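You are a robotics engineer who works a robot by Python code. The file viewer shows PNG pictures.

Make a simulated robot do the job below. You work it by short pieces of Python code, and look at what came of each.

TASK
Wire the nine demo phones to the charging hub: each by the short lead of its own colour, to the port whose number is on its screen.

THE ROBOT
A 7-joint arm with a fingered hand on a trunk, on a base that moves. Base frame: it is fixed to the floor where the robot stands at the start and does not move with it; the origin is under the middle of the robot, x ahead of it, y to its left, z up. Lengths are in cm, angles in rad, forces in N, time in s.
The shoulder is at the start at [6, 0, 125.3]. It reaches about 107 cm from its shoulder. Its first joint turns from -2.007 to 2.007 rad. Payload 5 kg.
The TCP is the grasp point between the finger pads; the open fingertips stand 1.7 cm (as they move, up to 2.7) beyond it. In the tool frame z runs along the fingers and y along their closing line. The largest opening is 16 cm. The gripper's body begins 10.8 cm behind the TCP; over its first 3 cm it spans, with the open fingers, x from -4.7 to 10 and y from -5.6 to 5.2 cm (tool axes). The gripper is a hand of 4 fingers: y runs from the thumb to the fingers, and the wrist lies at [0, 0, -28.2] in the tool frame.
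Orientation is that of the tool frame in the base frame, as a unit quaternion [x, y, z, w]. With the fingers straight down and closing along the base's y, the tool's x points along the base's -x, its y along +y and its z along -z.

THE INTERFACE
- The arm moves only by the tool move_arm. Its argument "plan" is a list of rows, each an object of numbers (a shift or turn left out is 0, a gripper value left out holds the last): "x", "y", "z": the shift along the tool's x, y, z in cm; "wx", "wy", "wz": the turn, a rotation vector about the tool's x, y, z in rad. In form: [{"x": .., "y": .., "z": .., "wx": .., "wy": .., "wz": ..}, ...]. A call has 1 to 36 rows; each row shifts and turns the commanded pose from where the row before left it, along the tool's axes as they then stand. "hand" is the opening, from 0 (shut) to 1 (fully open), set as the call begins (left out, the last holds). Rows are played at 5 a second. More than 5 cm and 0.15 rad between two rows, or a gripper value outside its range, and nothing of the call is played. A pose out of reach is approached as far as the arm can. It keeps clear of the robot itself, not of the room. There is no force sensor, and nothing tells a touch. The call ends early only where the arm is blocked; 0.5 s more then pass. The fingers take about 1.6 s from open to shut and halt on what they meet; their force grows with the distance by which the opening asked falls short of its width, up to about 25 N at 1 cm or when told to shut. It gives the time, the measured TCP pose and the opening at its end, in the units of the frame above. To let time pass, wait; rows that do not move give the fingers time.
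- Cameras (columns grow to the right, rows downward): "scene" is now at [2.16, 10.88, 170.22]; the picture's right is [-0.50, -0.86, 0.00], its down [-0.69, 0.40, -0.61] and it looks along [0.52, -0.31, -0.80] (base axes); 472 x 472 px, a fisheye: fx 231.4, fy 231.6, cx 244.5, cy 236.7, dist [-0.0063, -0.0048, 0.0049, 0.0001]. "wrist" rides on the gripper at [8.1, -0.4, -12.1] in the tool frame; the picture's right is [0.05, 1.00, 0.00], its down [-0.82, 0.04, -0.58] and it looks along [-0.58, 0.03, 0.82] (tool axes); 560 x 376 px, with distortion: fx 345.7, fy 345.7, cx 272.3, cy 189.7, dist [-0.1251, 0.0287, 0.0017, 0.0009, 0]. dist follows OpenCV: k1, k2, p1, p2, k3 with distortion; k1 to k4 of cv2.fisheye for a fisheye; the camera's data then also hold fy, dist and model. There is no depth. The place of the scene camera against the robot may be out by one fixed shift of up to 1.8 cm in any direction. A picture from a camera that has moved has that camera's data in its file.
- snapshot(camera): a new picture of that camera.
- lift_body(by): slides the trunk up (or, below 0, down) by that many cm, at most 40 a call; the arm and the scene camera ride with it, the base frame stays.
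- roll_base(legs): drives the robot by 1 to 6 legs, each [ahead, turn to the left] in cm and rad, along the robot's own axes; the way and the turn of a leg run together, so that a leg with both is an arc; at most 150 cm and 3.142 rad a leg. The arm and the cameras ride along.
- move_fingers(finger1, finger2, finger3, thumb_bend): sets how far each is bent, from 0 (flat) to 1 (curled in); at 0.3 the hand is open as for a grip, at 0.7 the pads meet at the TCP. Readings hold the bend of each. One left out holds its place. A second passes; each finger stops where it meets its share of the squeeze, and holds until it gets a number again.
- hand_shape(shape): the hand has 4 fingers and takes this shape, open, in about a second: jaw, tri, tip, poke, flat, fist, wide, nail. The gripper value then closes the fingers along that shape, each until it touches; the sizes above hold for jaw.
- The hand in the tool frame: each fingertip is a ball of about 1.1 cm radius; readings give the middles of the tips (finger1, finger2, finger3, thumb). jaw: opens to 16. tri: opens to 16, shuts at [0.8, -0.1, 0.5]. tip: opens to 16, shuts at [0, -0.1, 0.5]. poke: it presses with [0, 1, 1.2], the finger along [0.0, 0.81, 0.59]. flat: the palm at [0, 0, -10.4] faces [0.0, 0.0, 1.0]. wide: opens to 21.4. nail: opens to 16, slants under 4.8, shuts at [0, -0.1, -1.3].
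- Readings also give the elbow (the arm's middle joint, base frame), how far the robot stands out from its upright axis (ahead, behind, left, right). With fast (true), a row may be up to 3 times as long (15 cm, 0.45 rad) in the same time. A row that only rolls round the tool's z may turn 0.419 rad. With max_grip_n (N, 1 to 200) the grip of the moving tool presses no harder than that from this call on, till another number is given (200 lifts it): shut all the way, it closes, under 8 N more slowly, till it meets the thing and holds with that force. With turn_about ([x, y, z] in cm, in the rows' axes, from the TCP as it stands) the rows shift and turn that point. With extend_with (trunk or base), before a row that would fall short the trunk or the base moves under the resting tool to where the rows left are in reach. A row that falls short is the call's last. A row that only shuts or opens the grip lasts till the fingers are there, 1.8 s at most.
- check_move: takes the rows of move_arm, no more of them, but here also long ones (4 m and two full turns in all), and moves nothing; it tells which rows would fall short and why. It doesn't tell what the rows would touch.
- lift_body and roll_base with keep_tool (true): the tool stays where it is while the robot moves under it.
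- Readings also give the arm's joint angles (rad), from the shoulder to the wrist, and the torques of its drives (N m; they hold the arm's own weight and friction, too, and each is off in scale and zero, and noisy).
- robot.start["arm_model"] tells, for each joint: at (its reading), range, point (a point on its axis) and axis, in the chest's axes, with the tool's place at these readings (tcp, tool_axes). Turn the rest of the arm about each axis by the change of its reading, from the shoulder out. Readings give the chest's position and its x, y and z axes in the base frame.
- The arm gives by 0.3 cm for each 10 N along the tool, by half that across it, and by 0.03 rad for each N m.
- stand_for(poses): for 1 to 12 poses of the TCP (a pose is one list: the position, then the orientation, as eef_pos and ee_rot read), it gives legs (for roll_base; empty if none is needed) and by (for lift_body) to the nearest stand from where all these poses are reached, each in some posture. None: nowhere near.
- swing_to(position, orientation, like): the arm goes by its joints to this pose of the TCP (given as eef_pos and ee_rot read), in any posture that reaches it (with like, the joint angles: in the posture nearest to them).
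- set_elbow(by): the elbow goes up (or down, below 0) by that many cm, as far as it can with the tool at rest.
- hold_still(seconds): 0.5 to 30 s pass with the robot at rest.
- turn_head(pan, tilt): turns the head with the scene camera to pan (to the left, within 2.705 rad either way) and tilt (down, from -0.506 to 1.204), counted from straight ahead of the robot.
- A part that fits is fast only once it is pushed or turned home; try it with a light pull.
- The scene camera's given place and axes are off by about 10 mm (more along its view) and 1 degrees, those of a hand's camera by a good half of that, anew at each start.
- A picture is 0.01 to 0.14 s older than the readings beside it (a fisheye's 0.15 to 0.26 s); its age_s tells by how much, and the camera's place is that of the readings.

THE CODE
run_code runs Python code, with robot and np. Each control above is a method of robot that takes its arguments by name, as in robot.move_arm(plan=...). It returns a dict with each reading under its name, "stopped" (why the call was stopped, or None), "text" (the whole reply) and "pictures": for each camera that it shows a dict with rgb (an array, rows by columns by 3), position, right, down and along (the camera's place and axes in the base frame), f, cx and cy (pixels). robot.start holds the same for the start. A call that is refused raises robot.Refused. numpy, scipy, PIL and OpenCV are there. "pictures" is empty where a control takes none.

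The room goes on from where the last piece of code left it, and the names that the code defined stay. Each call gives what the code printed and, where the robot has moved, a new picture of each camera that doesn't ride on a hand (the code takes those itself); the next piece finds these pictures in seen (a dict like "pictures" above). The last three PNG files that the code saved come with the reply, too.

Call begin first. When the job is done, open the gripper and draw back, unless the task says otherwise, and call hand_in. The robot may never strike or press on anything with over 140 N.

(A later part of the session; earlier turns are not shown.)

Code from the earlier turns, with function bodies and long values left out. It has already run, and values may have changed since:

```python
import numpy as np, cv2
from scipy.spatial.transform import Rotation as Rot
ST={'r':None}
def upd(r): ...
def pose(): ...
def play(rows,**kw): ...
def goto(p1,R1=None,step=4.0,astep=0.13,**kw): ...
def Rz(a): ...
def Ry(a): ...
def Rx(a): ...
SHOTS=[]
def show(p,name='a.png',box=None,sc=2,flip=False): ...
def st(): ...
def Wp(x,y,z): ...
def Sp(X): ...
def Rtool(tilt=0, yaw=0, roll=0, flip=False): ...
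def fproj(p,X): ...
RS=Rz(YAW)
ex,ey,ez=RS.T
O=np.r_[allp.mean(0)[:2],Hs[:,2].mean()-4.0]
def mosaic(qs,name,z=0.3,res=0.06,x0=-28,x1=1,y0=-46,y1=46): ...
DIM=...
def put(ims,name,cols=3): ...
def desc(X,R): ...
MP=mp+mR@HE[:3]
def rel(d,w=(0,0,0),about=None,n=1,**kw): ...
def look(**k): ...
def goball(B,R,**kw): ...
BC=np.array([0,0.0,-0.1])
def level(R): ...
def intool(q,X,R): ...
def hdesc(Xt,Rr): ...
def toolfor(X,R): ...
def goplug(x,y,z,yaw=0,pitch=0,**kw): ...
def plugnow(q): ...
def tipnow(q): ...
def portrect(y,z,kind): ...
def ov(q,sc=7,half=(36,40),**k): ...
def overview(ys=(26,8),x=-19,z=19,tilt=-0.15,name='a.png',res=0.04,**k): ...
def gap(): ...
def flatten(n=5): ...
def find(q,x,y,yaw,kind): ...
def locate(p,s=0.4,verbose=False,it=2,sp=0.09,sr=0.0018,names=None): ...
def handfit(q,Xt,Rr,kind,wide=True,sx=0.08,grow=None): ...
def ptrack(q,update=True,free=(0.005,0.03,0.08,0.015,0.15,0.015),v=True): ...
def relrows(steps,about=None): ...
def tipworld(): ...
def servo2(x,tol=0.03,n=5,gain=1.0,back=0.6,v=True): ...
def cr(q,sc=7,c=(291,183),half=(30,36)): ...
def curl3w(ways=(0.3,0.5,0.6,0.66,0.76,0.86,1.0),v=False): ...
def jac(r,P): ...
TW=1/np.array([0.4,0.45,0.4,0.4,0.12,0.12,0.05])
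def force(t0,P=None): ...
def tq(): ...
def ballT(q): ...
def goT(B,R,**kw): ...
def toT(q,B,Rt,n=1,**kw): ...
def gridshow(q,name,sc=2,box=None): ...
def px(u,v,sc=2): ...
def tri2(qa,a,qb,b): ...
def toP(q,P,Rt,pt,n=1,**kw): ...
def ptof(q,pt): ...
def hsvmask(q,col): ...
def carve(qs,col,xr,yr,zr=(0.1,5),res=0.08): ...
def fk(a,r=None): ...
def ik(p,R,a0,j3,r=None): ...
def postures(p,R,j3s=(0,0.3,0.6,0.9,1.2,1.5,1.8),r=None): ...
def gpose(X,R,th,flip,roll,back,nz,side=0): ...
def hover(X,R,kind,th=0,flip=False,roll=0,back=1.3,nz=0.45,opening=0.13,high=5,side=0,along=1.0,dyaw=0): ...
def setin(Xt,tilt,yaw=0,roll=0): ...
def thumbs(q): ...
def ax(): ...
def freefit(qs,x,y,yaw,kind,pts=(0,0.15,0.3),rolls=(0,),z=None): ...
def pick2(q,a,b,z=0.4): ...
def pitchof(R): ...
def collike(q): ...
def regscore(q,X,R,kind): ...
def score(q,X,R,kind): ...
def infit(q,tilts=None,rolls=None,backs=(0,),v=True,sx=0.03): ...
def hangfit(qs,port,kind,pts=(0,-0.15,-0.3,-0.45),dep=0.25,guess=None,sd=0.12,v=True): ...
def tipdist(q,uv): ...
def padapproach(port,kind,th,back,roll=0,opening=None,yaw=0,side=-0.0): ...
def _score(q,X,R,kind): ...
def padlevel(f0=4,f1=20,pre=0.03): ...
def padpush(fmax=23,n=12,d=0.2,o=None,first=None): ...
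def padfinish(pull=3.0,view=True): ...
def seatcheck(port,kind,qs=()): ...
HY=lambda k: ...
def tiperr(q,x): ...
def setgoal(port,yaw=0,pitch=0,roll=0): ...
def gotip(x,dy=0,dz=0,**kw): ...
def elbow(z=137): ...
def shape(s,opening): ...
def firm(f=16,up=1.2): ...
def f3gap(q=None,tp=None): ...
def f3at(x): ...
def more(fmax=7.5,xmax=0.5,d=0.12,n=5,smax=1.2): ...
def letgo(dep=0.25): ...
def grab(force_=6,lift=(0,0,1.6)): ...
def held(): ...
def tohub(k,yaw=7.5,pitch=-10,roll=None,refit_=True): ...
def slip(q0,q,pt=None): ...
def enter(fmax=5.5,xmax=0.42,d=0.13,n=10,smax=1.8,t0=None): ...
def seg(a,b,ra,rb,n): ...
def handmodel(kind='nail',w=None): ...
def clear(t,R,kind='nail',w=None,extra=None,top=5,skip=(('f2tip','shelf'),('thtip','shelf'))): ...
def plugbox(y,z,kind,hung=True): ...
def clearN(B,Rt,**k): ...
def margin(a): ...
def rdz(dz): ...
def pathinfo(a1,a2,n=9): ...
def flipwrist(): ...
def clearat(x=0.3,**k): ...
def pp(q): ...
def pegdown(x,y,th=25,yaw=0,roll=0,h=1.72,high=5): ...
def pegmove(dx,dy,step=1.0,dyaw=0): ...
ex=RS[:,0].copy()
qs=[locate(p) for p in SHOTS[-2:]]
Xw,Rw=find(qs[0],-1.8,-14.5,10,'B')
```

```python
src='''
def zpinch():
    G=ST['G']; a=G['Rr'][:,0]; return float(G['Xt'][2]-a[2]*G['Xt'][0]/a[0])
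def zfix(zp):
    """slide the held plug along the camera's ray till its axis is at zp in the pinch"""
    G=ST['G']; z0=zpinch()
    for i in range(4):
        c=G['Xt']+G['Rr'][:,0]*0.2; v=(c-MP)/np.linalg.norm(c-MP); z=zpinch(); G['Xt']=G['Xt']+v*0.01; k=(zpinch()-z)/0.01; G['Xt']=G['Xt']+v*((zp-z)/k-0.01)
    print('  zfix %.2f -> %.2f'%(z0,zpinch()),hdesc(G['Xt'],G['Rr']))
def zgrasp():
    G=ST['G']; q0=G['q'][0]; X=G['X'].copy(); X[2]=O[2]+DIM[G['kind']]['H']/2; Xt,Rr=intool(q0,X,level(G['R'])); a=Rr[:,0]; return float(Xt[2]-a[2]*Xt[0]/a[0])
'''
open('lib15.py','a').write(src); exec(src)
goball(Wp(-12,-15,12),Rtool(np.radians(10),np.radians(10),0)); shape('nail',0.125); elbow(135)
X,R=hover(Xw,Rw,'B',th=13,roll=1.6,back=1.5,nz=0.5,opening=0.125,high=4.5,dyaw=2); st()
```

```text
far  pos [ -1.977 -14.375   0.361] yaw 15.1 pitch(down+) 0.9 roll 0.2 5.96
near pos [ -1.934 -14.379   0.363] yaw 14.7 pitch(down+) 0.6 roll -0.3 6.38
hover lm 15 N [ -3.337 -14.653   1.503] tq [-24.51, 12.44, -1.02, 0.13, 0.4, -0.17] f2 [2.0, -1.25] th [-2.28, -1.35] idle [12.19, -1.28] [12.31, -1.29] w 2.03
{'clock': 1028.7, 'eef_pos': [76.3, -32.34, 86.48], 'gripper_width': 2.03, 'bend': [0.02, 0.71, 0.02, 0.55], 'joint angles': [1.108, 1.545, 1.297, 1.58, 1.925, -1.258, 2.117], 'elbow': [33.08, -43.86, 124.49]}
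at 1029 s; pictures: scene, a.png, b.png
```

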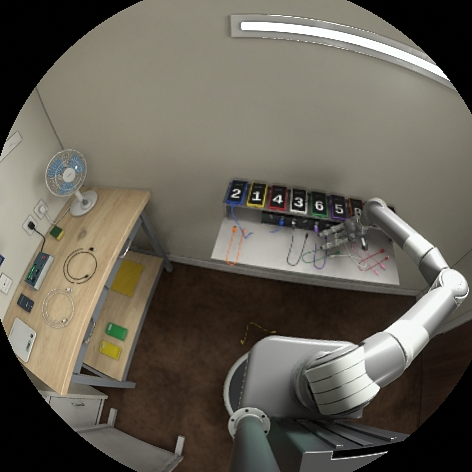

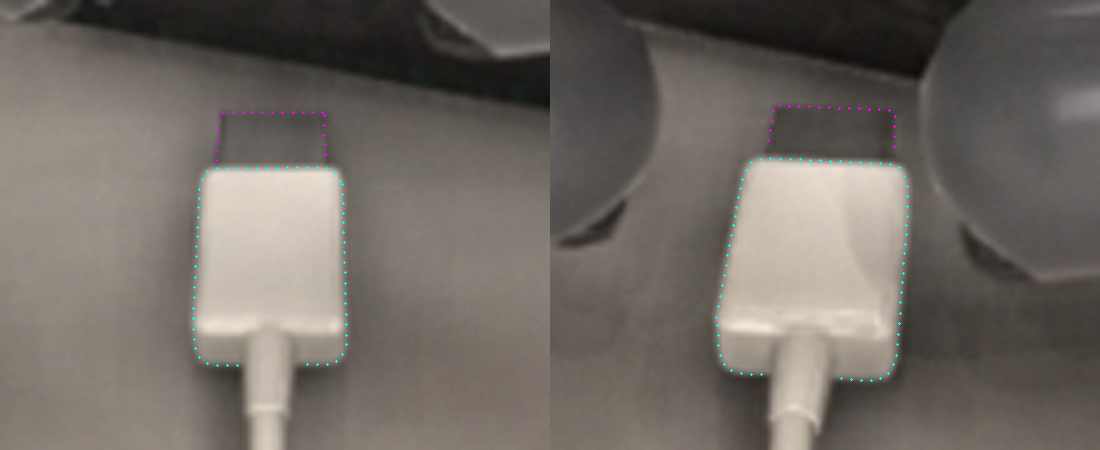

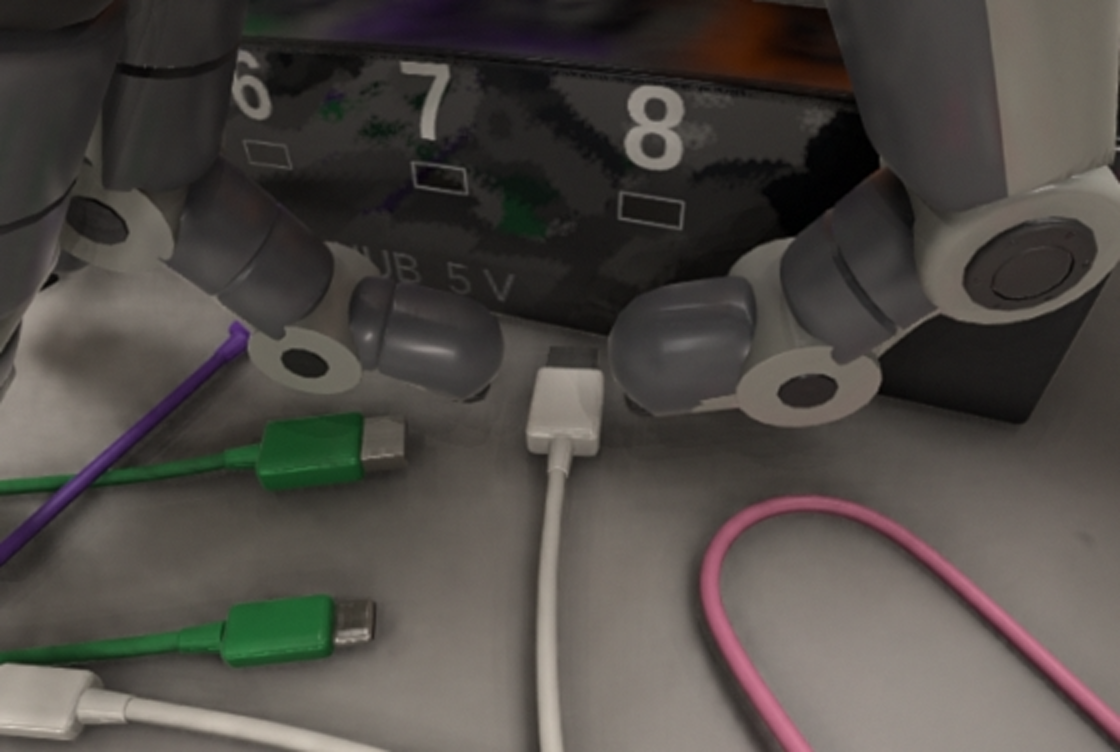

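```python
ST['G']['dyaw']=0
grab(6,lift=(-0.6,0,1.6))
if held():
    rel((-1.5,0,1.2),n=2); q=firm(16,up=0); print('zgrasp',zgrasp(),'fit',zpinch()); put([ov(q),ov(q,draw=False)],'a.png'); show(q,'b.png',flip=True)
```

```text
down lm 11 N [ -3.355 -14.774   0.368] err [-0.03  0.01  0.13] F [-1.3 -0.1  1.8]
width 0.64 0.54 held True
  guess in tool [-1.436  0.015  0.238] tilt 13.6 yaw 0.0 roll -2.0
  infit in tool [-1.432 -0.008  0.311] tilt 11.8 yaw 1.1 roll 1.6 6.23 reg 0.69
  gap 0.59 pos [ -4.096 -14.205   3.093] yaw 15.7 pitch(down+) -1.3 roll 3.0
zgrasp -0.13196704265261922 fit 0.011150555170065635
at 1039 s; pictures: scene, c.png, a.png, b.png
```

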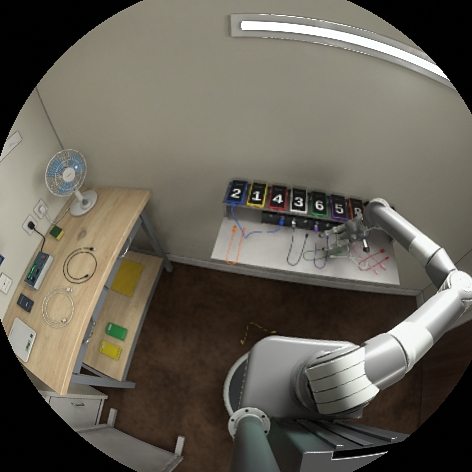

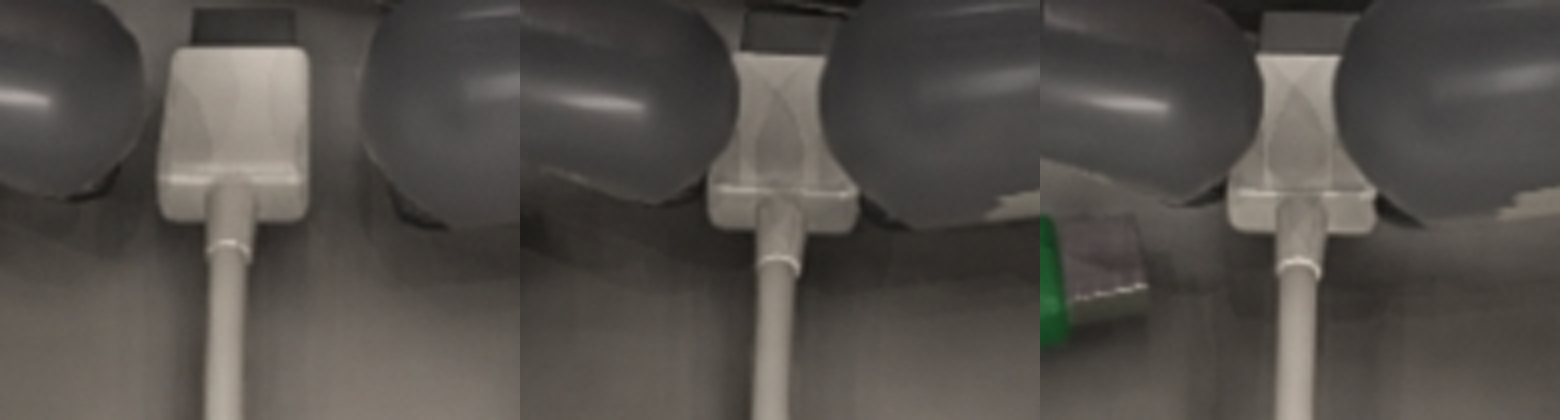

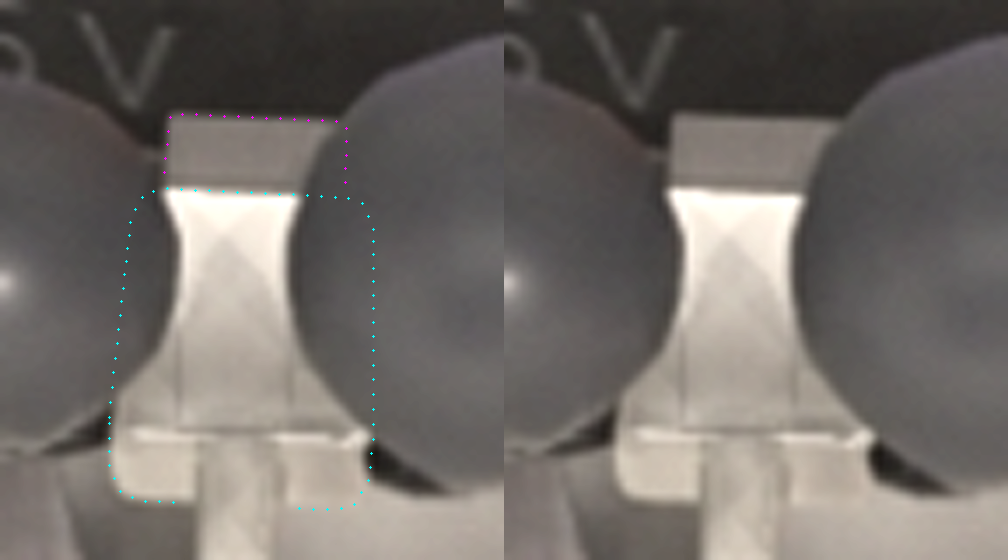

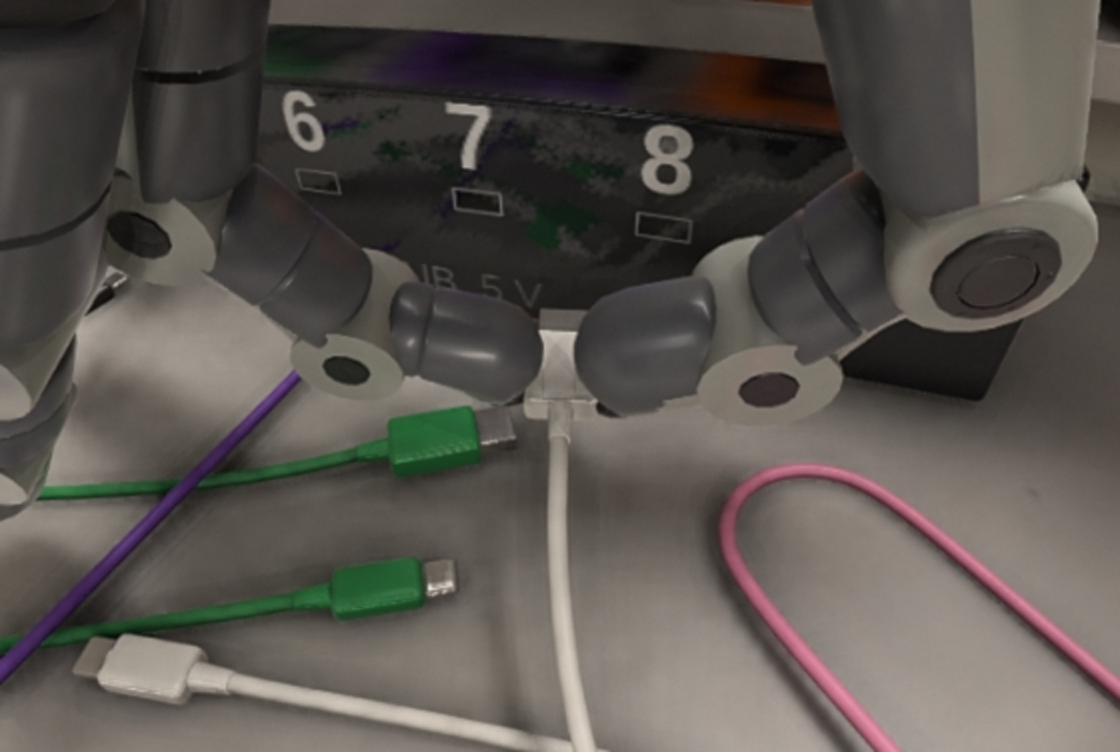

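```python
print(ST['r']['fingertips'],ST['r']['bend'])
if max(ST['r']['bend'][0],ST['r']['bend'][2])>0.04: flatten(4); print(ST['r']['fingertips'],ST['r']['bend'],gap())
src='''
def tohub(k,yaw=7.5,pitch=-8,roll=None,refit_=True,zp=None):
    G=ST['G']; r=Rot.from_matrix(np.diag([-1.,1,-1])@G['Rr']).as_euler('YZX',degrees=True)[2]
    setgoal((HY(k),4.0),yaw,pitch,float(np.clip(r+1,-2.5,2.5)) if roll is None else roll)
    gotip(-3.0,dz=1.0); gotip(-2.0); q=look()
    if refit_:
        infit(q,tilts=(0,-3),rolls=(0,))
        if zp is not None: zfix(zp)
    print(clearat(0.3),f3at(0.3))
    gotip(-1.0); q=servo2(-0.35,tol=0.06,n=3); put([ov(q),ov(q,draw=False)],'c.png'); show(q,'b.png',flip=True); return q
'''
open('lib15.py','a').write(src); exec(src)
goplug(-5,-13.5,5.5,yaw=12,pitch=-4,step=2); goplug(-5,-10.6,5.3,yaw=9,pitch=-7,step=2)
q=tohub(7,yaw=8.5,pitch=-8,roll=2,zp=0.0)
```

```text
[[2.99, 11.29, -0.47], [0.08, 1.31, -1.13], [-2.98, 12.04, -1.09], [0.01, -1.58, -1.3]] [0.11, 0.73, 0.05, 0.6]
[[3.02, 11.56, -0.78], [0.08, 1.31, -1.13], [-2.96, 12.65, -1.64], [0.01, -1.58, -1.3]] [0.07, 0.73, 0.01, 0.6] 0.59
  infit in tool [-1.439 -0.01   0.318] tilt 11.5 yaw 1.5 roll 2.5 6.88 reg 0.73
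  zfix 0.02 -> 0.00 in tool [-1.417 -0.011  0.289] tilt 11.5 yaw 1.5 roll 2.5
[(0.13, 'f3', 'hub'), (0.81, 'f3', 'H5'), (0.9, 'f3', 'phones'), (0.96, 'th', 'hub'), (0.96, 'thtip', 'hub')] 0.27
  servo 0 lm 7 tip [ -1.054 -10.486   4.073] rot [ 0.1 -0.   0.2]
  servo 1 lm 7 tip [ -0.458 -10.252   3.972] rot [ 0.1 -0.1  0.2]
  servo 2 lm 7 tip [ -0.343 -10.457   4.054] rot [0.1 0.1 0.2]
at 1049 s; pictures: scene, c.png, b.png
```

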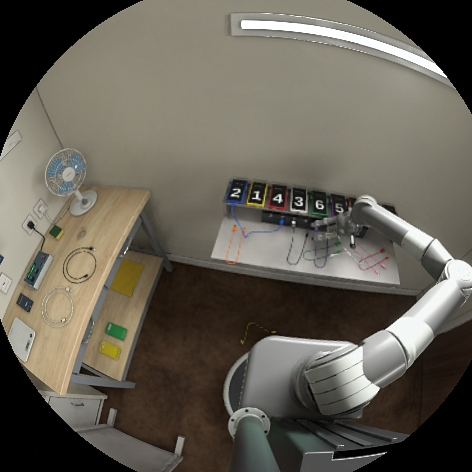

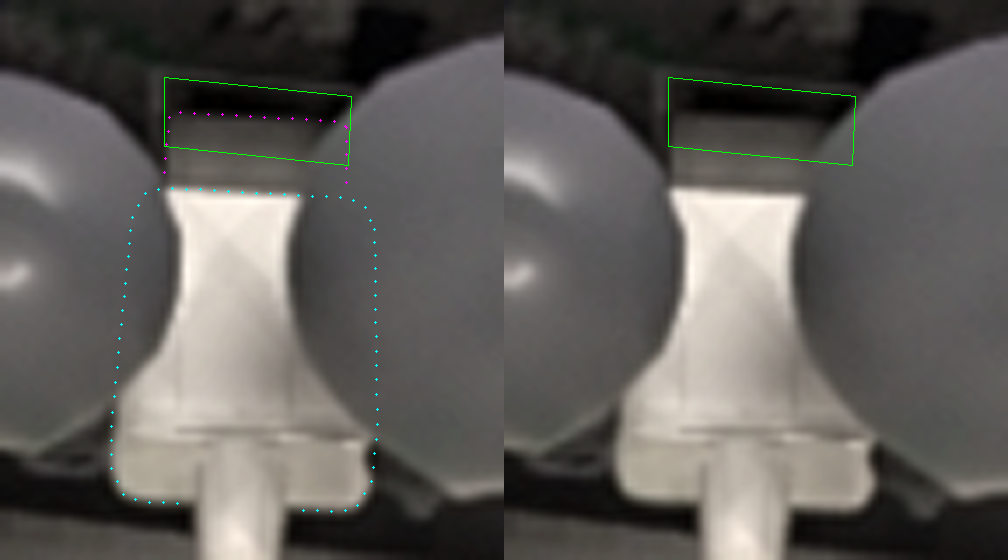

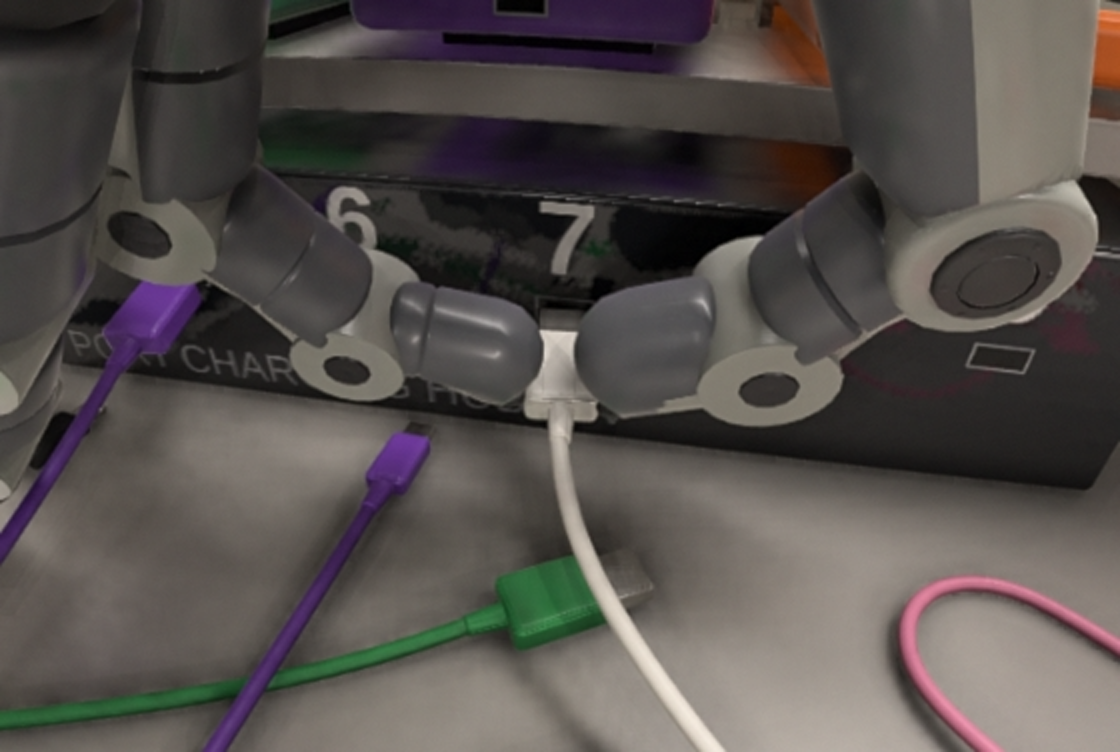

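```python
src='''
def mouth(q,sc=10,half=(22,16),draw=False):
    G=ST['G']; c=fproj(q,Wp(0,*G['port']))[0].round().astype(int); im=q['rgb'][c[1]-half[1]:c[1]+half[1],c[0]-half[0]:c[0]+half[0]].astype(np.float32)
    im=cv2.resize(im,None,fx=sc,fy=sc,interpolation=cv2.INTER_CUBIC); im=np.clip(im/max(30,np.percentile(im.max(2),80))*190,0,255).astype(np.uint8)
    for u in fproj(q,portrect(*G['port'],G['kind'])): cv2.circle(im,tuple(int(v) for v in (u-(c-half)+0.5)*sc-0.5),2,(0,255,0),-1)
    return np.ascontiguousarray(im[::-1,::-1])
def enter(fmax=5.5,xmax=0.42,d=0.13,n=10,smax=1.8,t0=None,dz=-0.03,gmin=-0.05):
    G=ST['G']; q0=q=ST['q']; ST['t0']=t0=tq() if t0 is None else t0; o=[mouth(q)]
    for i in range(n):
        e=tiperr(q,0)[0][1:]+[0,dz]; x=Sp(tipnow(q)[0])[0]; e=np.clip(e*0.45,-0.06,0.06)*(abs(e)>0.05)*(x<0.02)
        rel((d,e[0],e[1])); qp=q; q=look(); F=force(t0); s=slip(qp,q); T=Sp(tipnow(q)[0]); g=f3gap(q); print(' enter lm',q['nlm'],'tip',T,'F',F.round(1),'slip',s.round(1),'f3',g); o.append(mouth(q))
        if (abs(s[1])>smax and T[0]>0.1) or (F[0]>fmax and T[0]>-0.2) or T[0]>xmax or g<gmin: break
    put(o[-8:],'a.png',cols=4); return q
'''
open('lib15.py','a').write(src); exec(src)
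q=enter(fmax=5.0,xmax=0.45)
```

```text
enter lm 8 tip [ -0.221 -10.414   4.029] F [ 2.2  0.  -2.2] slip [0. 0. 1.] f3 0.73
 enter lm 7 tip [ -0.182 -10.392   3.964] F [ 2.8  0.2 -1.6] slip [ 0. -0.  1.] f3 0.68
 enter lm 6 tip [ -0.134 -10.386   4.016] F [ 4.8  0.2 -1.8] slip [0. 0. 1.] f3 0.62
 enter lm 6 tip [  0.01  -10.372   4.03 ] F [ 6.3  0.2 -3.4] slip [0.1 0.  1. ] f3 0.48
at 1051 s; pictures: scene, a.png
```

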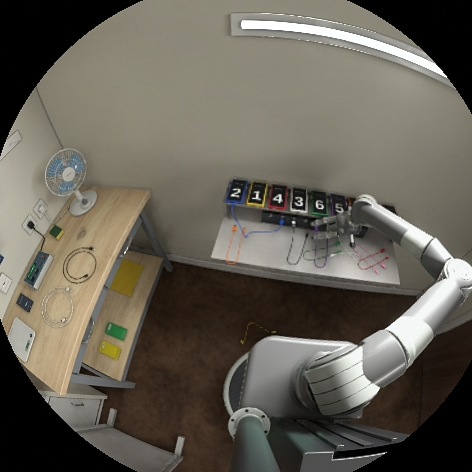

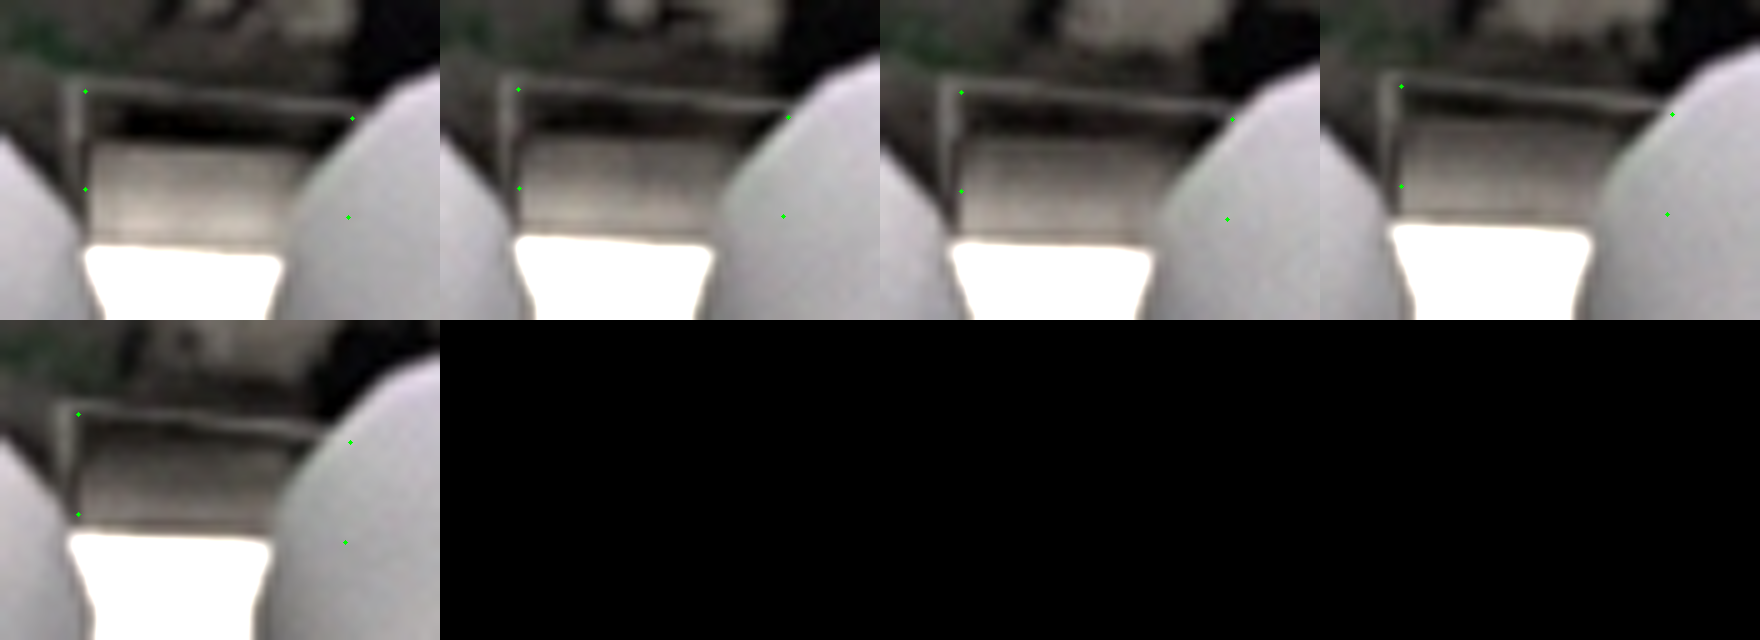

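```python
src='''
def nudge(d):
    q0=ST['q']; rel(d); q=look(); F=force(ST['t0']); print(' nudge',d,'lm',q['nlm'],'tip',Sp(tipnow(q)[0]),'F',F.round(1),'slip',slip(q0,q).round(1),'f3',f3gap(q)); return q
'''
open('lib15.py','a').write(src); exec(src)
o=[mouth(ST['q'])]
o.append(mouth(nudge((0.0,0,0.09)))); o.append(mouth(nudge((0.1,0,0.02)))); put(o,'a.png')
```

```text
nudge (0.0, 0, 0.09) lm 6 tip [  0.015 -10.371   4.035] F [ 3.3 -0.1 -0.2] slip [-0.  0.  1.] f3 0.47
 nudge (0.1, 0, 0.02) lm 7 tip [  0.034 -10.371   4.04 ] F [ 6.7  0.2 -1.2] slip [-0.  0.  1.] f3 0.45
at 1052 s; pictures: scene, a.png
```

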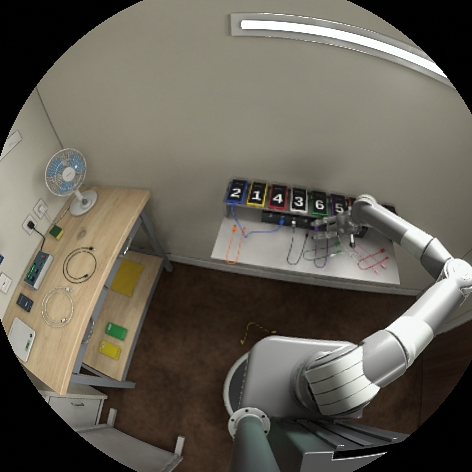

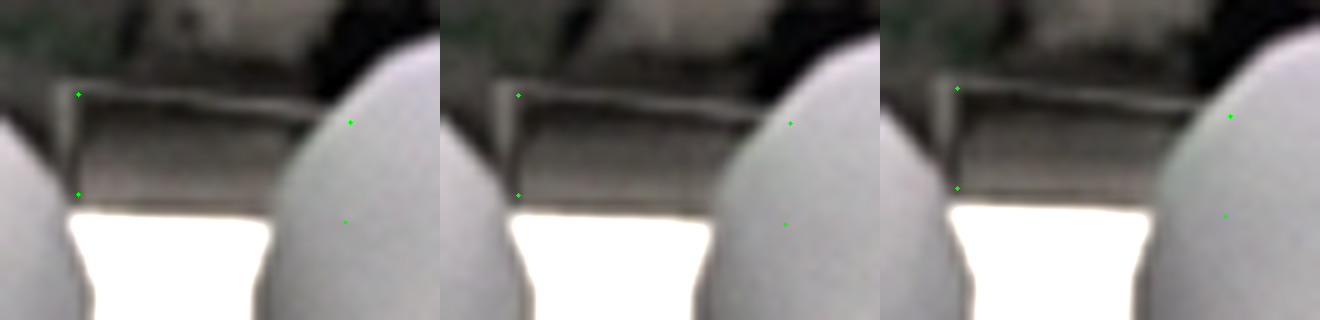

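```python
src='''
def jac6(r,P):
    C=np.array(r['chest axes']).T; c=np.array(r['chest position']); Rr=np.eye(3); t=np.zeros(3); J=[]
    for a0,p,ax,a in zip(AM['at'],AM['point'],AM['axis'],r['joint angles']):
        p=Rr@np.array(p)+t; ax=Rr@np.array(ax); J.append(np.r_[np.cross(C@ax,P-(c+C@p))/100@RS,C@ax@RS])
        Q=Rot.from_rotvec(ax*(a-a0)).as_matrix(); Rr=Q@Rr; t=Q@(t-p)+p
    return np.array(J)
def wrench(t0=None,P=None,r=None):
    r=r or ST['r']; t0=ST['t0'] if t0 is None else t0; P=pose()[0]+pose()[1]@BC if P is None else P
    J=jac6(r,P); dt=np.array(r['joint torques'])-t0; w=np.linalg.lstsq(J*TW[:,None],dt*TW,rcond=None)[0]; w[3:]*=100; return w.round(1)
'''
open('lib15.py','a').write(src); exec(src)
for k in SHOTS[-7:]: print(wrench(P=tipworld(),r=k['r']),(np.array(k['r']['joint torques'])-ST['t0']).round(2),k['r']['fingertips'][2],k['r']['fingertips'][0])
put([ov(SHOTS[-1] if 'nlm' in SHOTS[-1] else ST['q'],sc=9),ov(ST['q'],sc=9,draw=False)],'a.png'); show(ST['q'],'b.png',flip=True)
```

```text
[0. 0. 0. 0. 0. 0.] [0. 0. 0. 0. 0. 0. 0.] [-2.96, 12.65, -1.64] [3.02, 11.56, -0.78]
[ 3.1 -0.  -2.2  2.2 23.   0.3] [-0.28  0.82 -0.14 -0.68 -0.18  0.11  0.02] [-2.96, 12.65, -1.64] [3.02, 11.56, -0.78]
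[  0.3  -0.1  -1.5  12.  -81.8   0.8] [ 0.01  0.16 -0.01 -0.23 -0.35  0.38  0.01] [-2.96, 12.65, -1.64] [3.02, 11.56, -0.78]
[ 7.  -0.2 -1.9 17.5 64.4 18.3] [-0.9  -0.09  0.69 -1.63 -0.5   0.49 -0.08] [-2.96, 12.65, -1.64] [3.02, 11.56, -0.78]
[ 6.9  0.  -3.4  9.7  7.7 12.4] [-0.91  0.51  0.53 -1.58 -0.72  0.6  -0.07] [-2.96, 12.65, -1.64] [3.02, 11.56, -0.78]
[  2.8  -0.8  -0.2  29.4 -16.5  19.6] [ 0.03 -0.46  0.92 -1.02 -0.47  0.42 -0.07] [-2.96, 12.65, -1.64] [2.99, 11.54, -0.7]
[ 8.1  0.1 -1.2  1.4 42.1  8.6] [-1.14 -0.64  1.6  -2.01 -0.86  0.7  -0.05] [-2.96, 12.65, -1.64] [2.99, 11.54, -0.7]
at 1052 s; pictures: a.png, b.png
```

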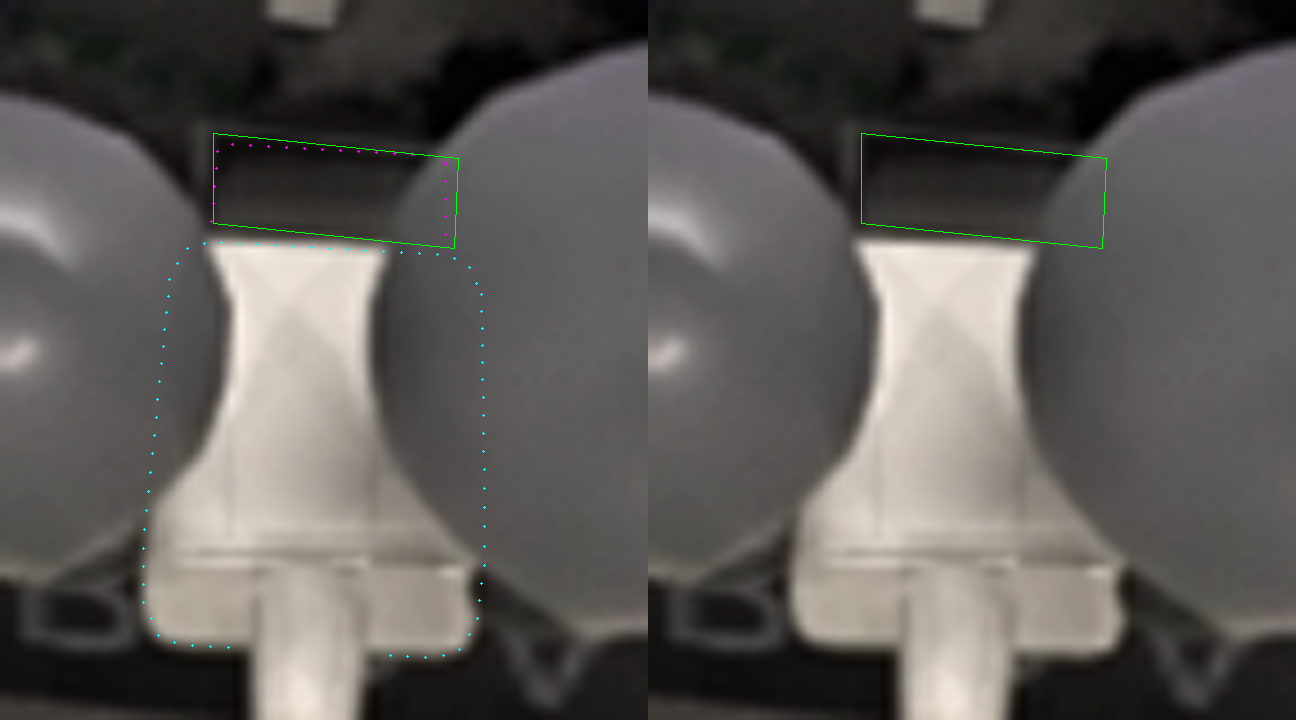

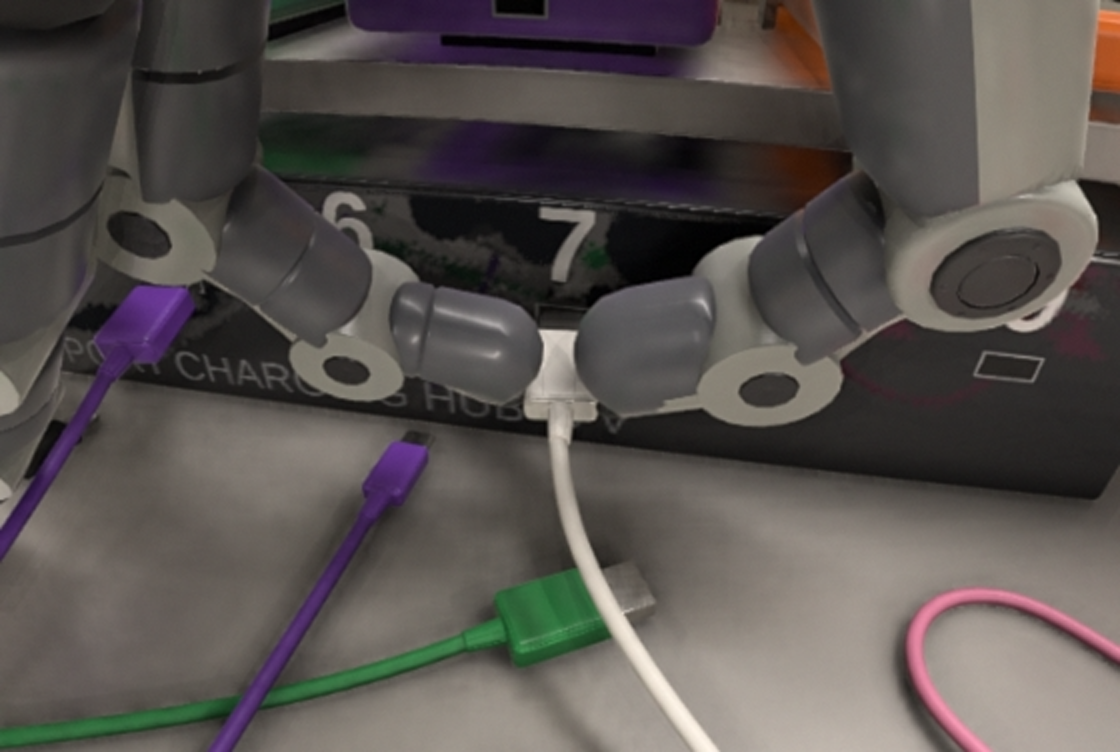

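```python
o=[mouth(ST['q'])]
o.append(mouth(nudge((0.03,0,0.09)))); o.append(mouth(nudge((0.08,0,0.04)))); put(o,'a.png')
```

```text
nudge (0.03, 0, 0.09) lm 7 tip [  0.05  -10.387   4.069] F [ 6.8 -0.   0.6] slip [-0.  0.  1.] f3 0.45
 nudge (0.08, 0, 0.04) lm 6 tip [  0.204 -10.395   4.136] F [5.7 0.  0.1] slip [ 0.2 -1.6  0.8] f3 0.29
at 1053 s; pictures: scene, a.png
```

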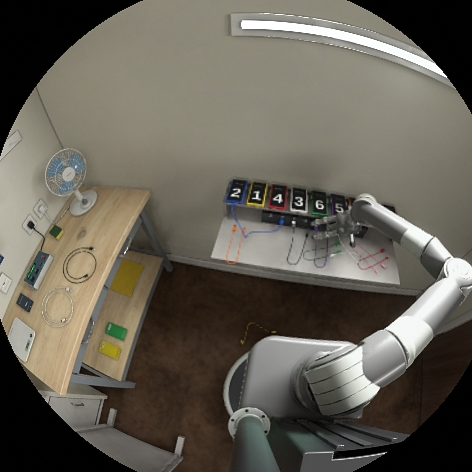

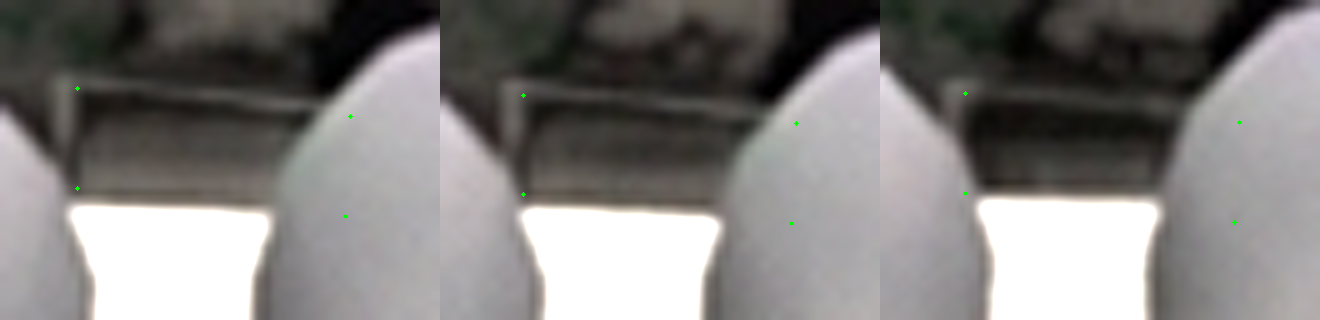

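```python
o=[mouth(ST['q'])]
for d in (-0.18,-0.1,-0.08):
    o.append(mouth(nudge((d,0,-0.02))))
put(o,'a.png',cols=4); put([ov(ST['q'],sc=9),ov(ST['q'],sc=9,draw=False)],'c.png'); print(gap())
```

```text
nudge (-0.18, 0, -0.02) lm 7 tip [  0.114 -10.375   4.142] F [ 0.2 -0.  -0.4] slip [-0.  -1.   0.9] f3 0.39
 nudge (-0.1, 0, -0.02) lm 6 tip [  0.068 -10.385   4.142] F [ 1.8  0.  -1.1] slip [0. 0. 1.] f3 0.43
 nudge (-0.08, 0, -0.02) lm 6 tip [  0.068 -10.385   4.143] F [ 0.8 -0.4  0. ] slip [-0. -0.  1.] f3 0.44
0.46
at 1055 s; pictures: scene, a.png, c.png
```

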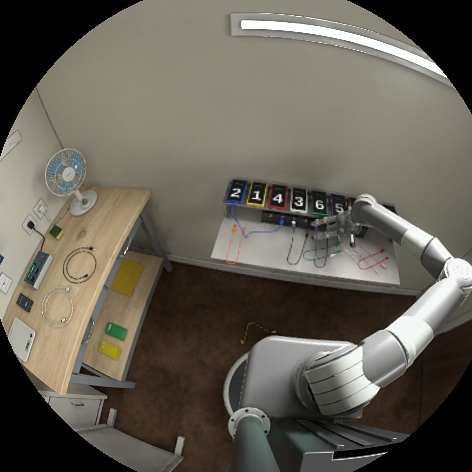

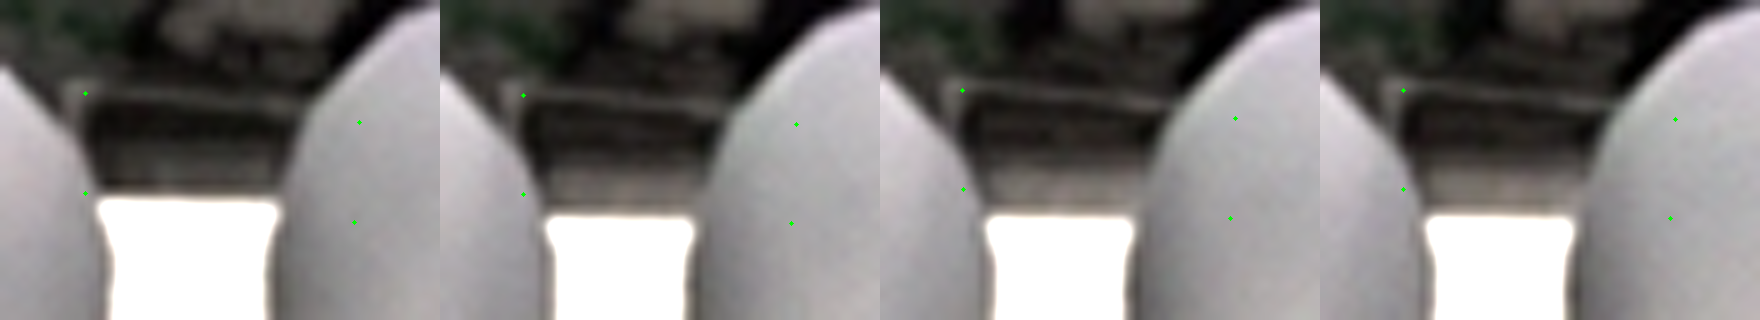

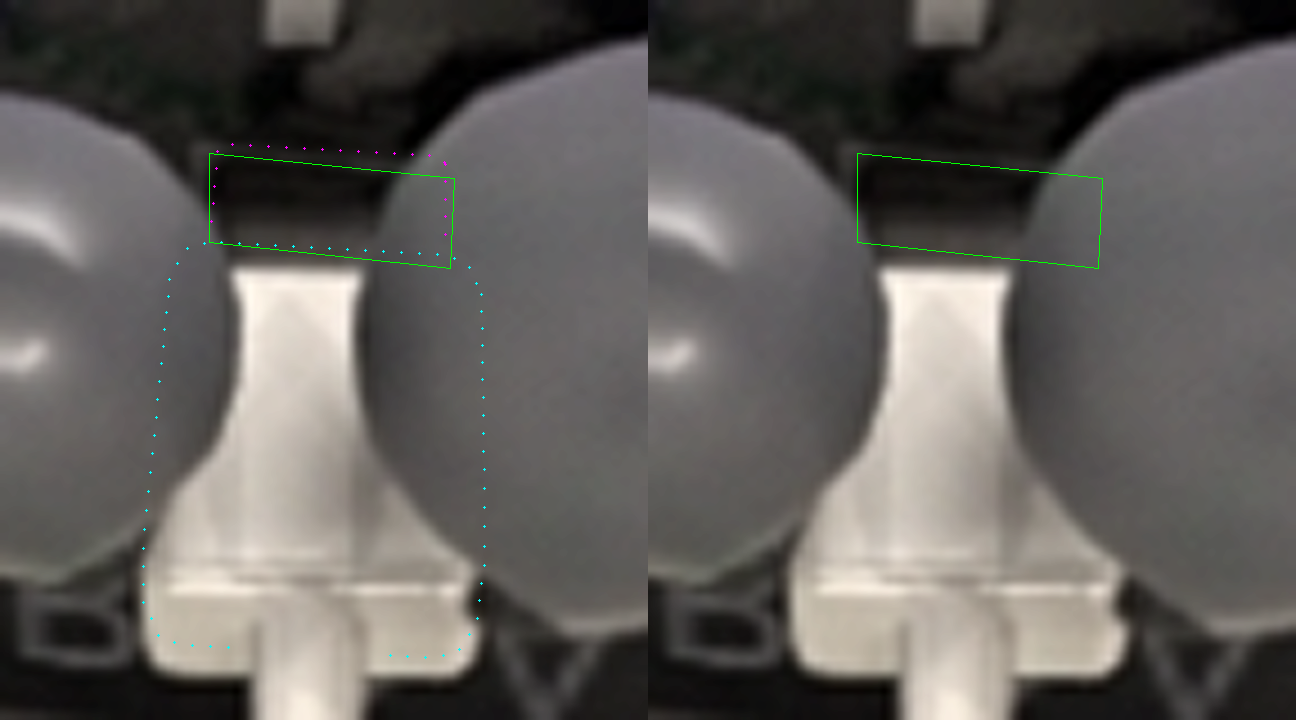

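```python
src='''
def touchcal(dy=0,dz=-0.75,fmax=2.8,d=0.1,x0=-0.5,n=10):
    """touch the flat face with the held plug's tip; returns the estimated x of its foremost corner at the stall"""
    G=ST['G']; D=DIM[G['kind']]; gotip(x0-0.6,dy,dz); rel((0.3,0,0)); rel((0.3,0,0)); q=look(); t0=ST['t0']=tq(); xs=[]
    for i in range(n):
        rel((d,0,0)); q=look(); F=force(t0); T,R=tipnow(q); c=max(Sp(T+R@np.array([0,a*(D['w']/2-0.03),b*(D['h']/2-0.03)]))[0] for a in(1,-1) for b in(1,-1)); xs.append(c)
        print(' touch lm',q['nlm'],'tip',Sp(T),'corner %.3f'%c,'F',F.round(1),'f3',f3gap(q))
        if F[0]>fmax and i>0 and xs[-1]-xs[-2]<0.05: break
    rel((-0.8,0,0)); return xs[-1]
def xfix(c):
    """the tip read c when it stood on the face: slide it along the camera's ray"""
    G=ST['G']; t,R=pose(); p=G['Xt']+G['Rr'][:,0]*DIM[G['kind']]['l']; v=(p-MP)/np.linalg.norm(p-MP); G['Xt']=G['Xt']-v*c/((R@v)@ex); print('  xfix',hdesc(G['Xt'],G['Rr']),'zp %.2f'%zpinch())
'''
open('lib15.py','a').write(src); exec(src)
rel((-1.2,0,0),n=2); q=look(); G=ST['G']; G['Xt']=G['Xt']+[0.15,0,0]; infit(q,tilts=(0,-4,4),rolls=(0,),backs=(0,),sx=0.08); print(zpinch(),gap()); o=[ov(q),ov(q,draw=False)]
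setgoal((HY(7),4.0),8,-7,2); print(clearat(0.0)); c=touchcal(); put(o,'a.png')
```

```text
infit in tool [-1.28   0.008  0.296] tilt 11.8 yaw 2.2 roll -0.2 6.62 reg 0.7
0.030027848941545088 0.46
[(0.08, 'f3', 'hub'), (0.72, 'f3', 'phones'), (0.98, 'f3', 'upper'), (1.17, 'th', 'hub'), (1.17, 'thtip', 'hub')]
 touch lm 5 tip [ -0.439 -10.451   3.376] corner -0.333 F [-0.1  0.3  0.1] f3 0.69
 touch lm 5 tip [ -0.326 -10.413   3.452] corner -0.220 F [-0.6  0.1  1. ] f3 0.57
 touch lm 5 tip [ -0.23  -10.403   3.447] corner -0.125 F [0.5 0.1 0.8] f3 0.48
 touch lm 5 tip [ -0.221 -10.423   3.442] corner -0.115 F [ 4.  -0.7 -0.2] f3 0.47
at 1061 s; pictures: scene, a.png
```

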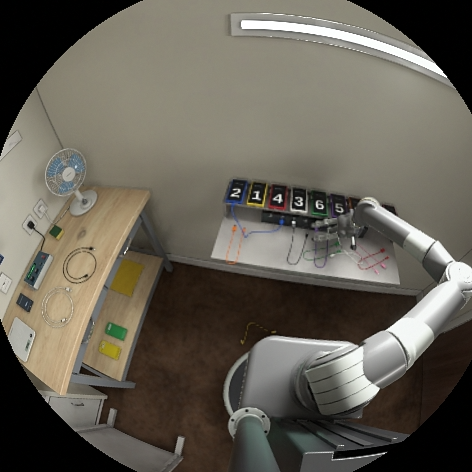

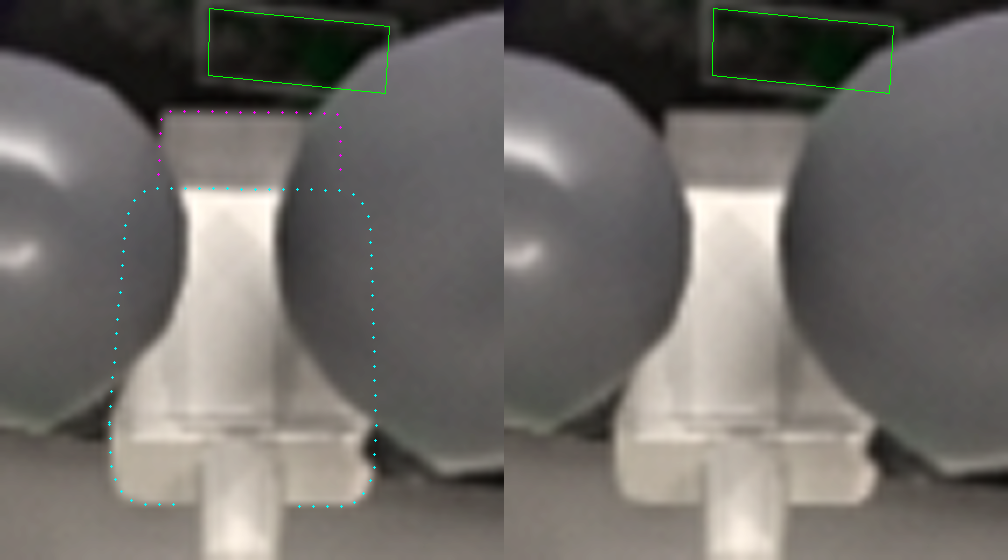

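```python
xfix(-0.12)
for yw,pt in ((8,-7),(8,-12),(7,-15),(6,-15),(6,-18),(9,-12)):
    setgoal((HY(7),4.0),yw,pt,1); print(yw,pt,clearat(0.28,top=4),f3at(0.28))
```

```text
xfix in tool [-1.371  0.014  0.407] tilt 11.8 yaw 2.2 roll -0.2 zp 0.12
8 -7 [(-0.1, 'f3', 'hub'), (0.59, 'f3', 'phones'), (0.82, 'f3', 'upper'), (1.02, 'th', 'hub')] 0.03
8 -12 [(0.12, 'f3', 'hub'), (1.07, 'f3', 'phones'), (1.16, 'th', 'hub'), (1.16, 'thtip', 'hub')] 0.26
7 -15 [(0.04, 'f3', 'hub'), (1.16, 'f3', 'upper'), (1.21, 'f3', 'phones'), (1.24, 'f3', 'H5')] 0.18
6 -15 [(-0.18, 'f3', 'hub'), (0.99, 'f3', 'upper'), (1.06, 'f3', 'phones'), (1.25, 'f3', 'H5')] -0.04
6 -18 [(-0.04, 'f3', 'hub'), (1.15, 'f3', 'upper'), (1.24, 'f3', 'H5'), (1.34, 'thtip', 'hub')] 0.1
9 -12 [(0.33, 'f3', 'hub'), (1.08, 'th', 'hub'), (1.08, 'thtip', 'hub'), (1.21, 'f3', 'H5')] 0.47
at 1061 s; pictures: none, as the robot has not moved
```

```python
src='''
def laydown(x,y,yaw,pitch=0,roll=0,opening=0.125,dz=0.1,up=3):
    G=ST['G']; R=RS@Rz(np.radians(yaw))@Ry(np.radians(pitch))@Rx(np.radians(roll)); h=DIM[G['kind']]['H']/2+dz
    goto(*toolfor(Wp(x,y,h+1.3),R),step=2.5); q=look(); t0=tq(); X,_=plugnow(q); rel((Wp(x,y,h)-X)@RS,n=2); q=look(); print(' lay',q['nlm'],desc(*plugnow(q)),force(t0).round(1))
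    X,R=plugnow(q)
    if ST['r']['shape']=='fingers': upd(robot.hand_shape(shape='nail')) if False else None
    play([{}],hand=opening,max_grip_n=200); q=look(); rel((0,0,up),n=2); X[2]=O[2]+DIM[G['kind']]['H']/2; return X,level(R)
'''
open('lib15.py','a').write(src); exec(src)
goplug(-4.5,-11,4.5,yaw=9,pitch=-4,step=2); goplug(-4.2,-15.2,3.5,yaw=12,step=2)
X,R=laydown(-3.8,-15.2,12,roll=1.5); print(ST['r']['shape'],ST['r']['fingertips'])
X,R=hover(X,R,'B',th=15,roll=2.0,back=1.7,nz=0.5,opening=0.125,high=4,dyaw=3); print(clearN(*gpose(X,R,15,False,2,1.7,0.5)))
```

```text
lay 12 pos [ -3.833 -15.128   0.494] yaw 12.1 pitch(down+) -0.2 roll 1.3 [ 0.4 -0.  -0.9]
nail [[2.98, 12.5, -1.43], [0.0, 2.07, -1.22], [-3.03, 12.52, -1.48], [-0.07, -2.39, -1.39]]
far  pos [ -3.956 -14.92    0.406] yaw 13.8 pitch(down+) -1.4 roll 0.3 3.09
near pos [ -3.974 -14.912   0.407] yaw 13.1 pitch(down+) -5.0 roll 0.2 3.3
hover lm 19 N [ -5.441 -15.223   1.431] tq [-24.45, 12.19, -1.55, 0.13, 0.57, -0.05] f2 [2.07, -1.22] th [-2.39, -1.39] idle [12.5, -1.43] [12.52, -1.48] w 2.08
[(0.41, 'f1', 'shelf'), (0.99, 'th', 'shelf'), (1.35, 'f2', 'shelf'), (1.96, 'f3', 'shelf'), (2.9, 'palm', 'phones')]
at 1068 s; pictures: scene, a.png, b.png
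```

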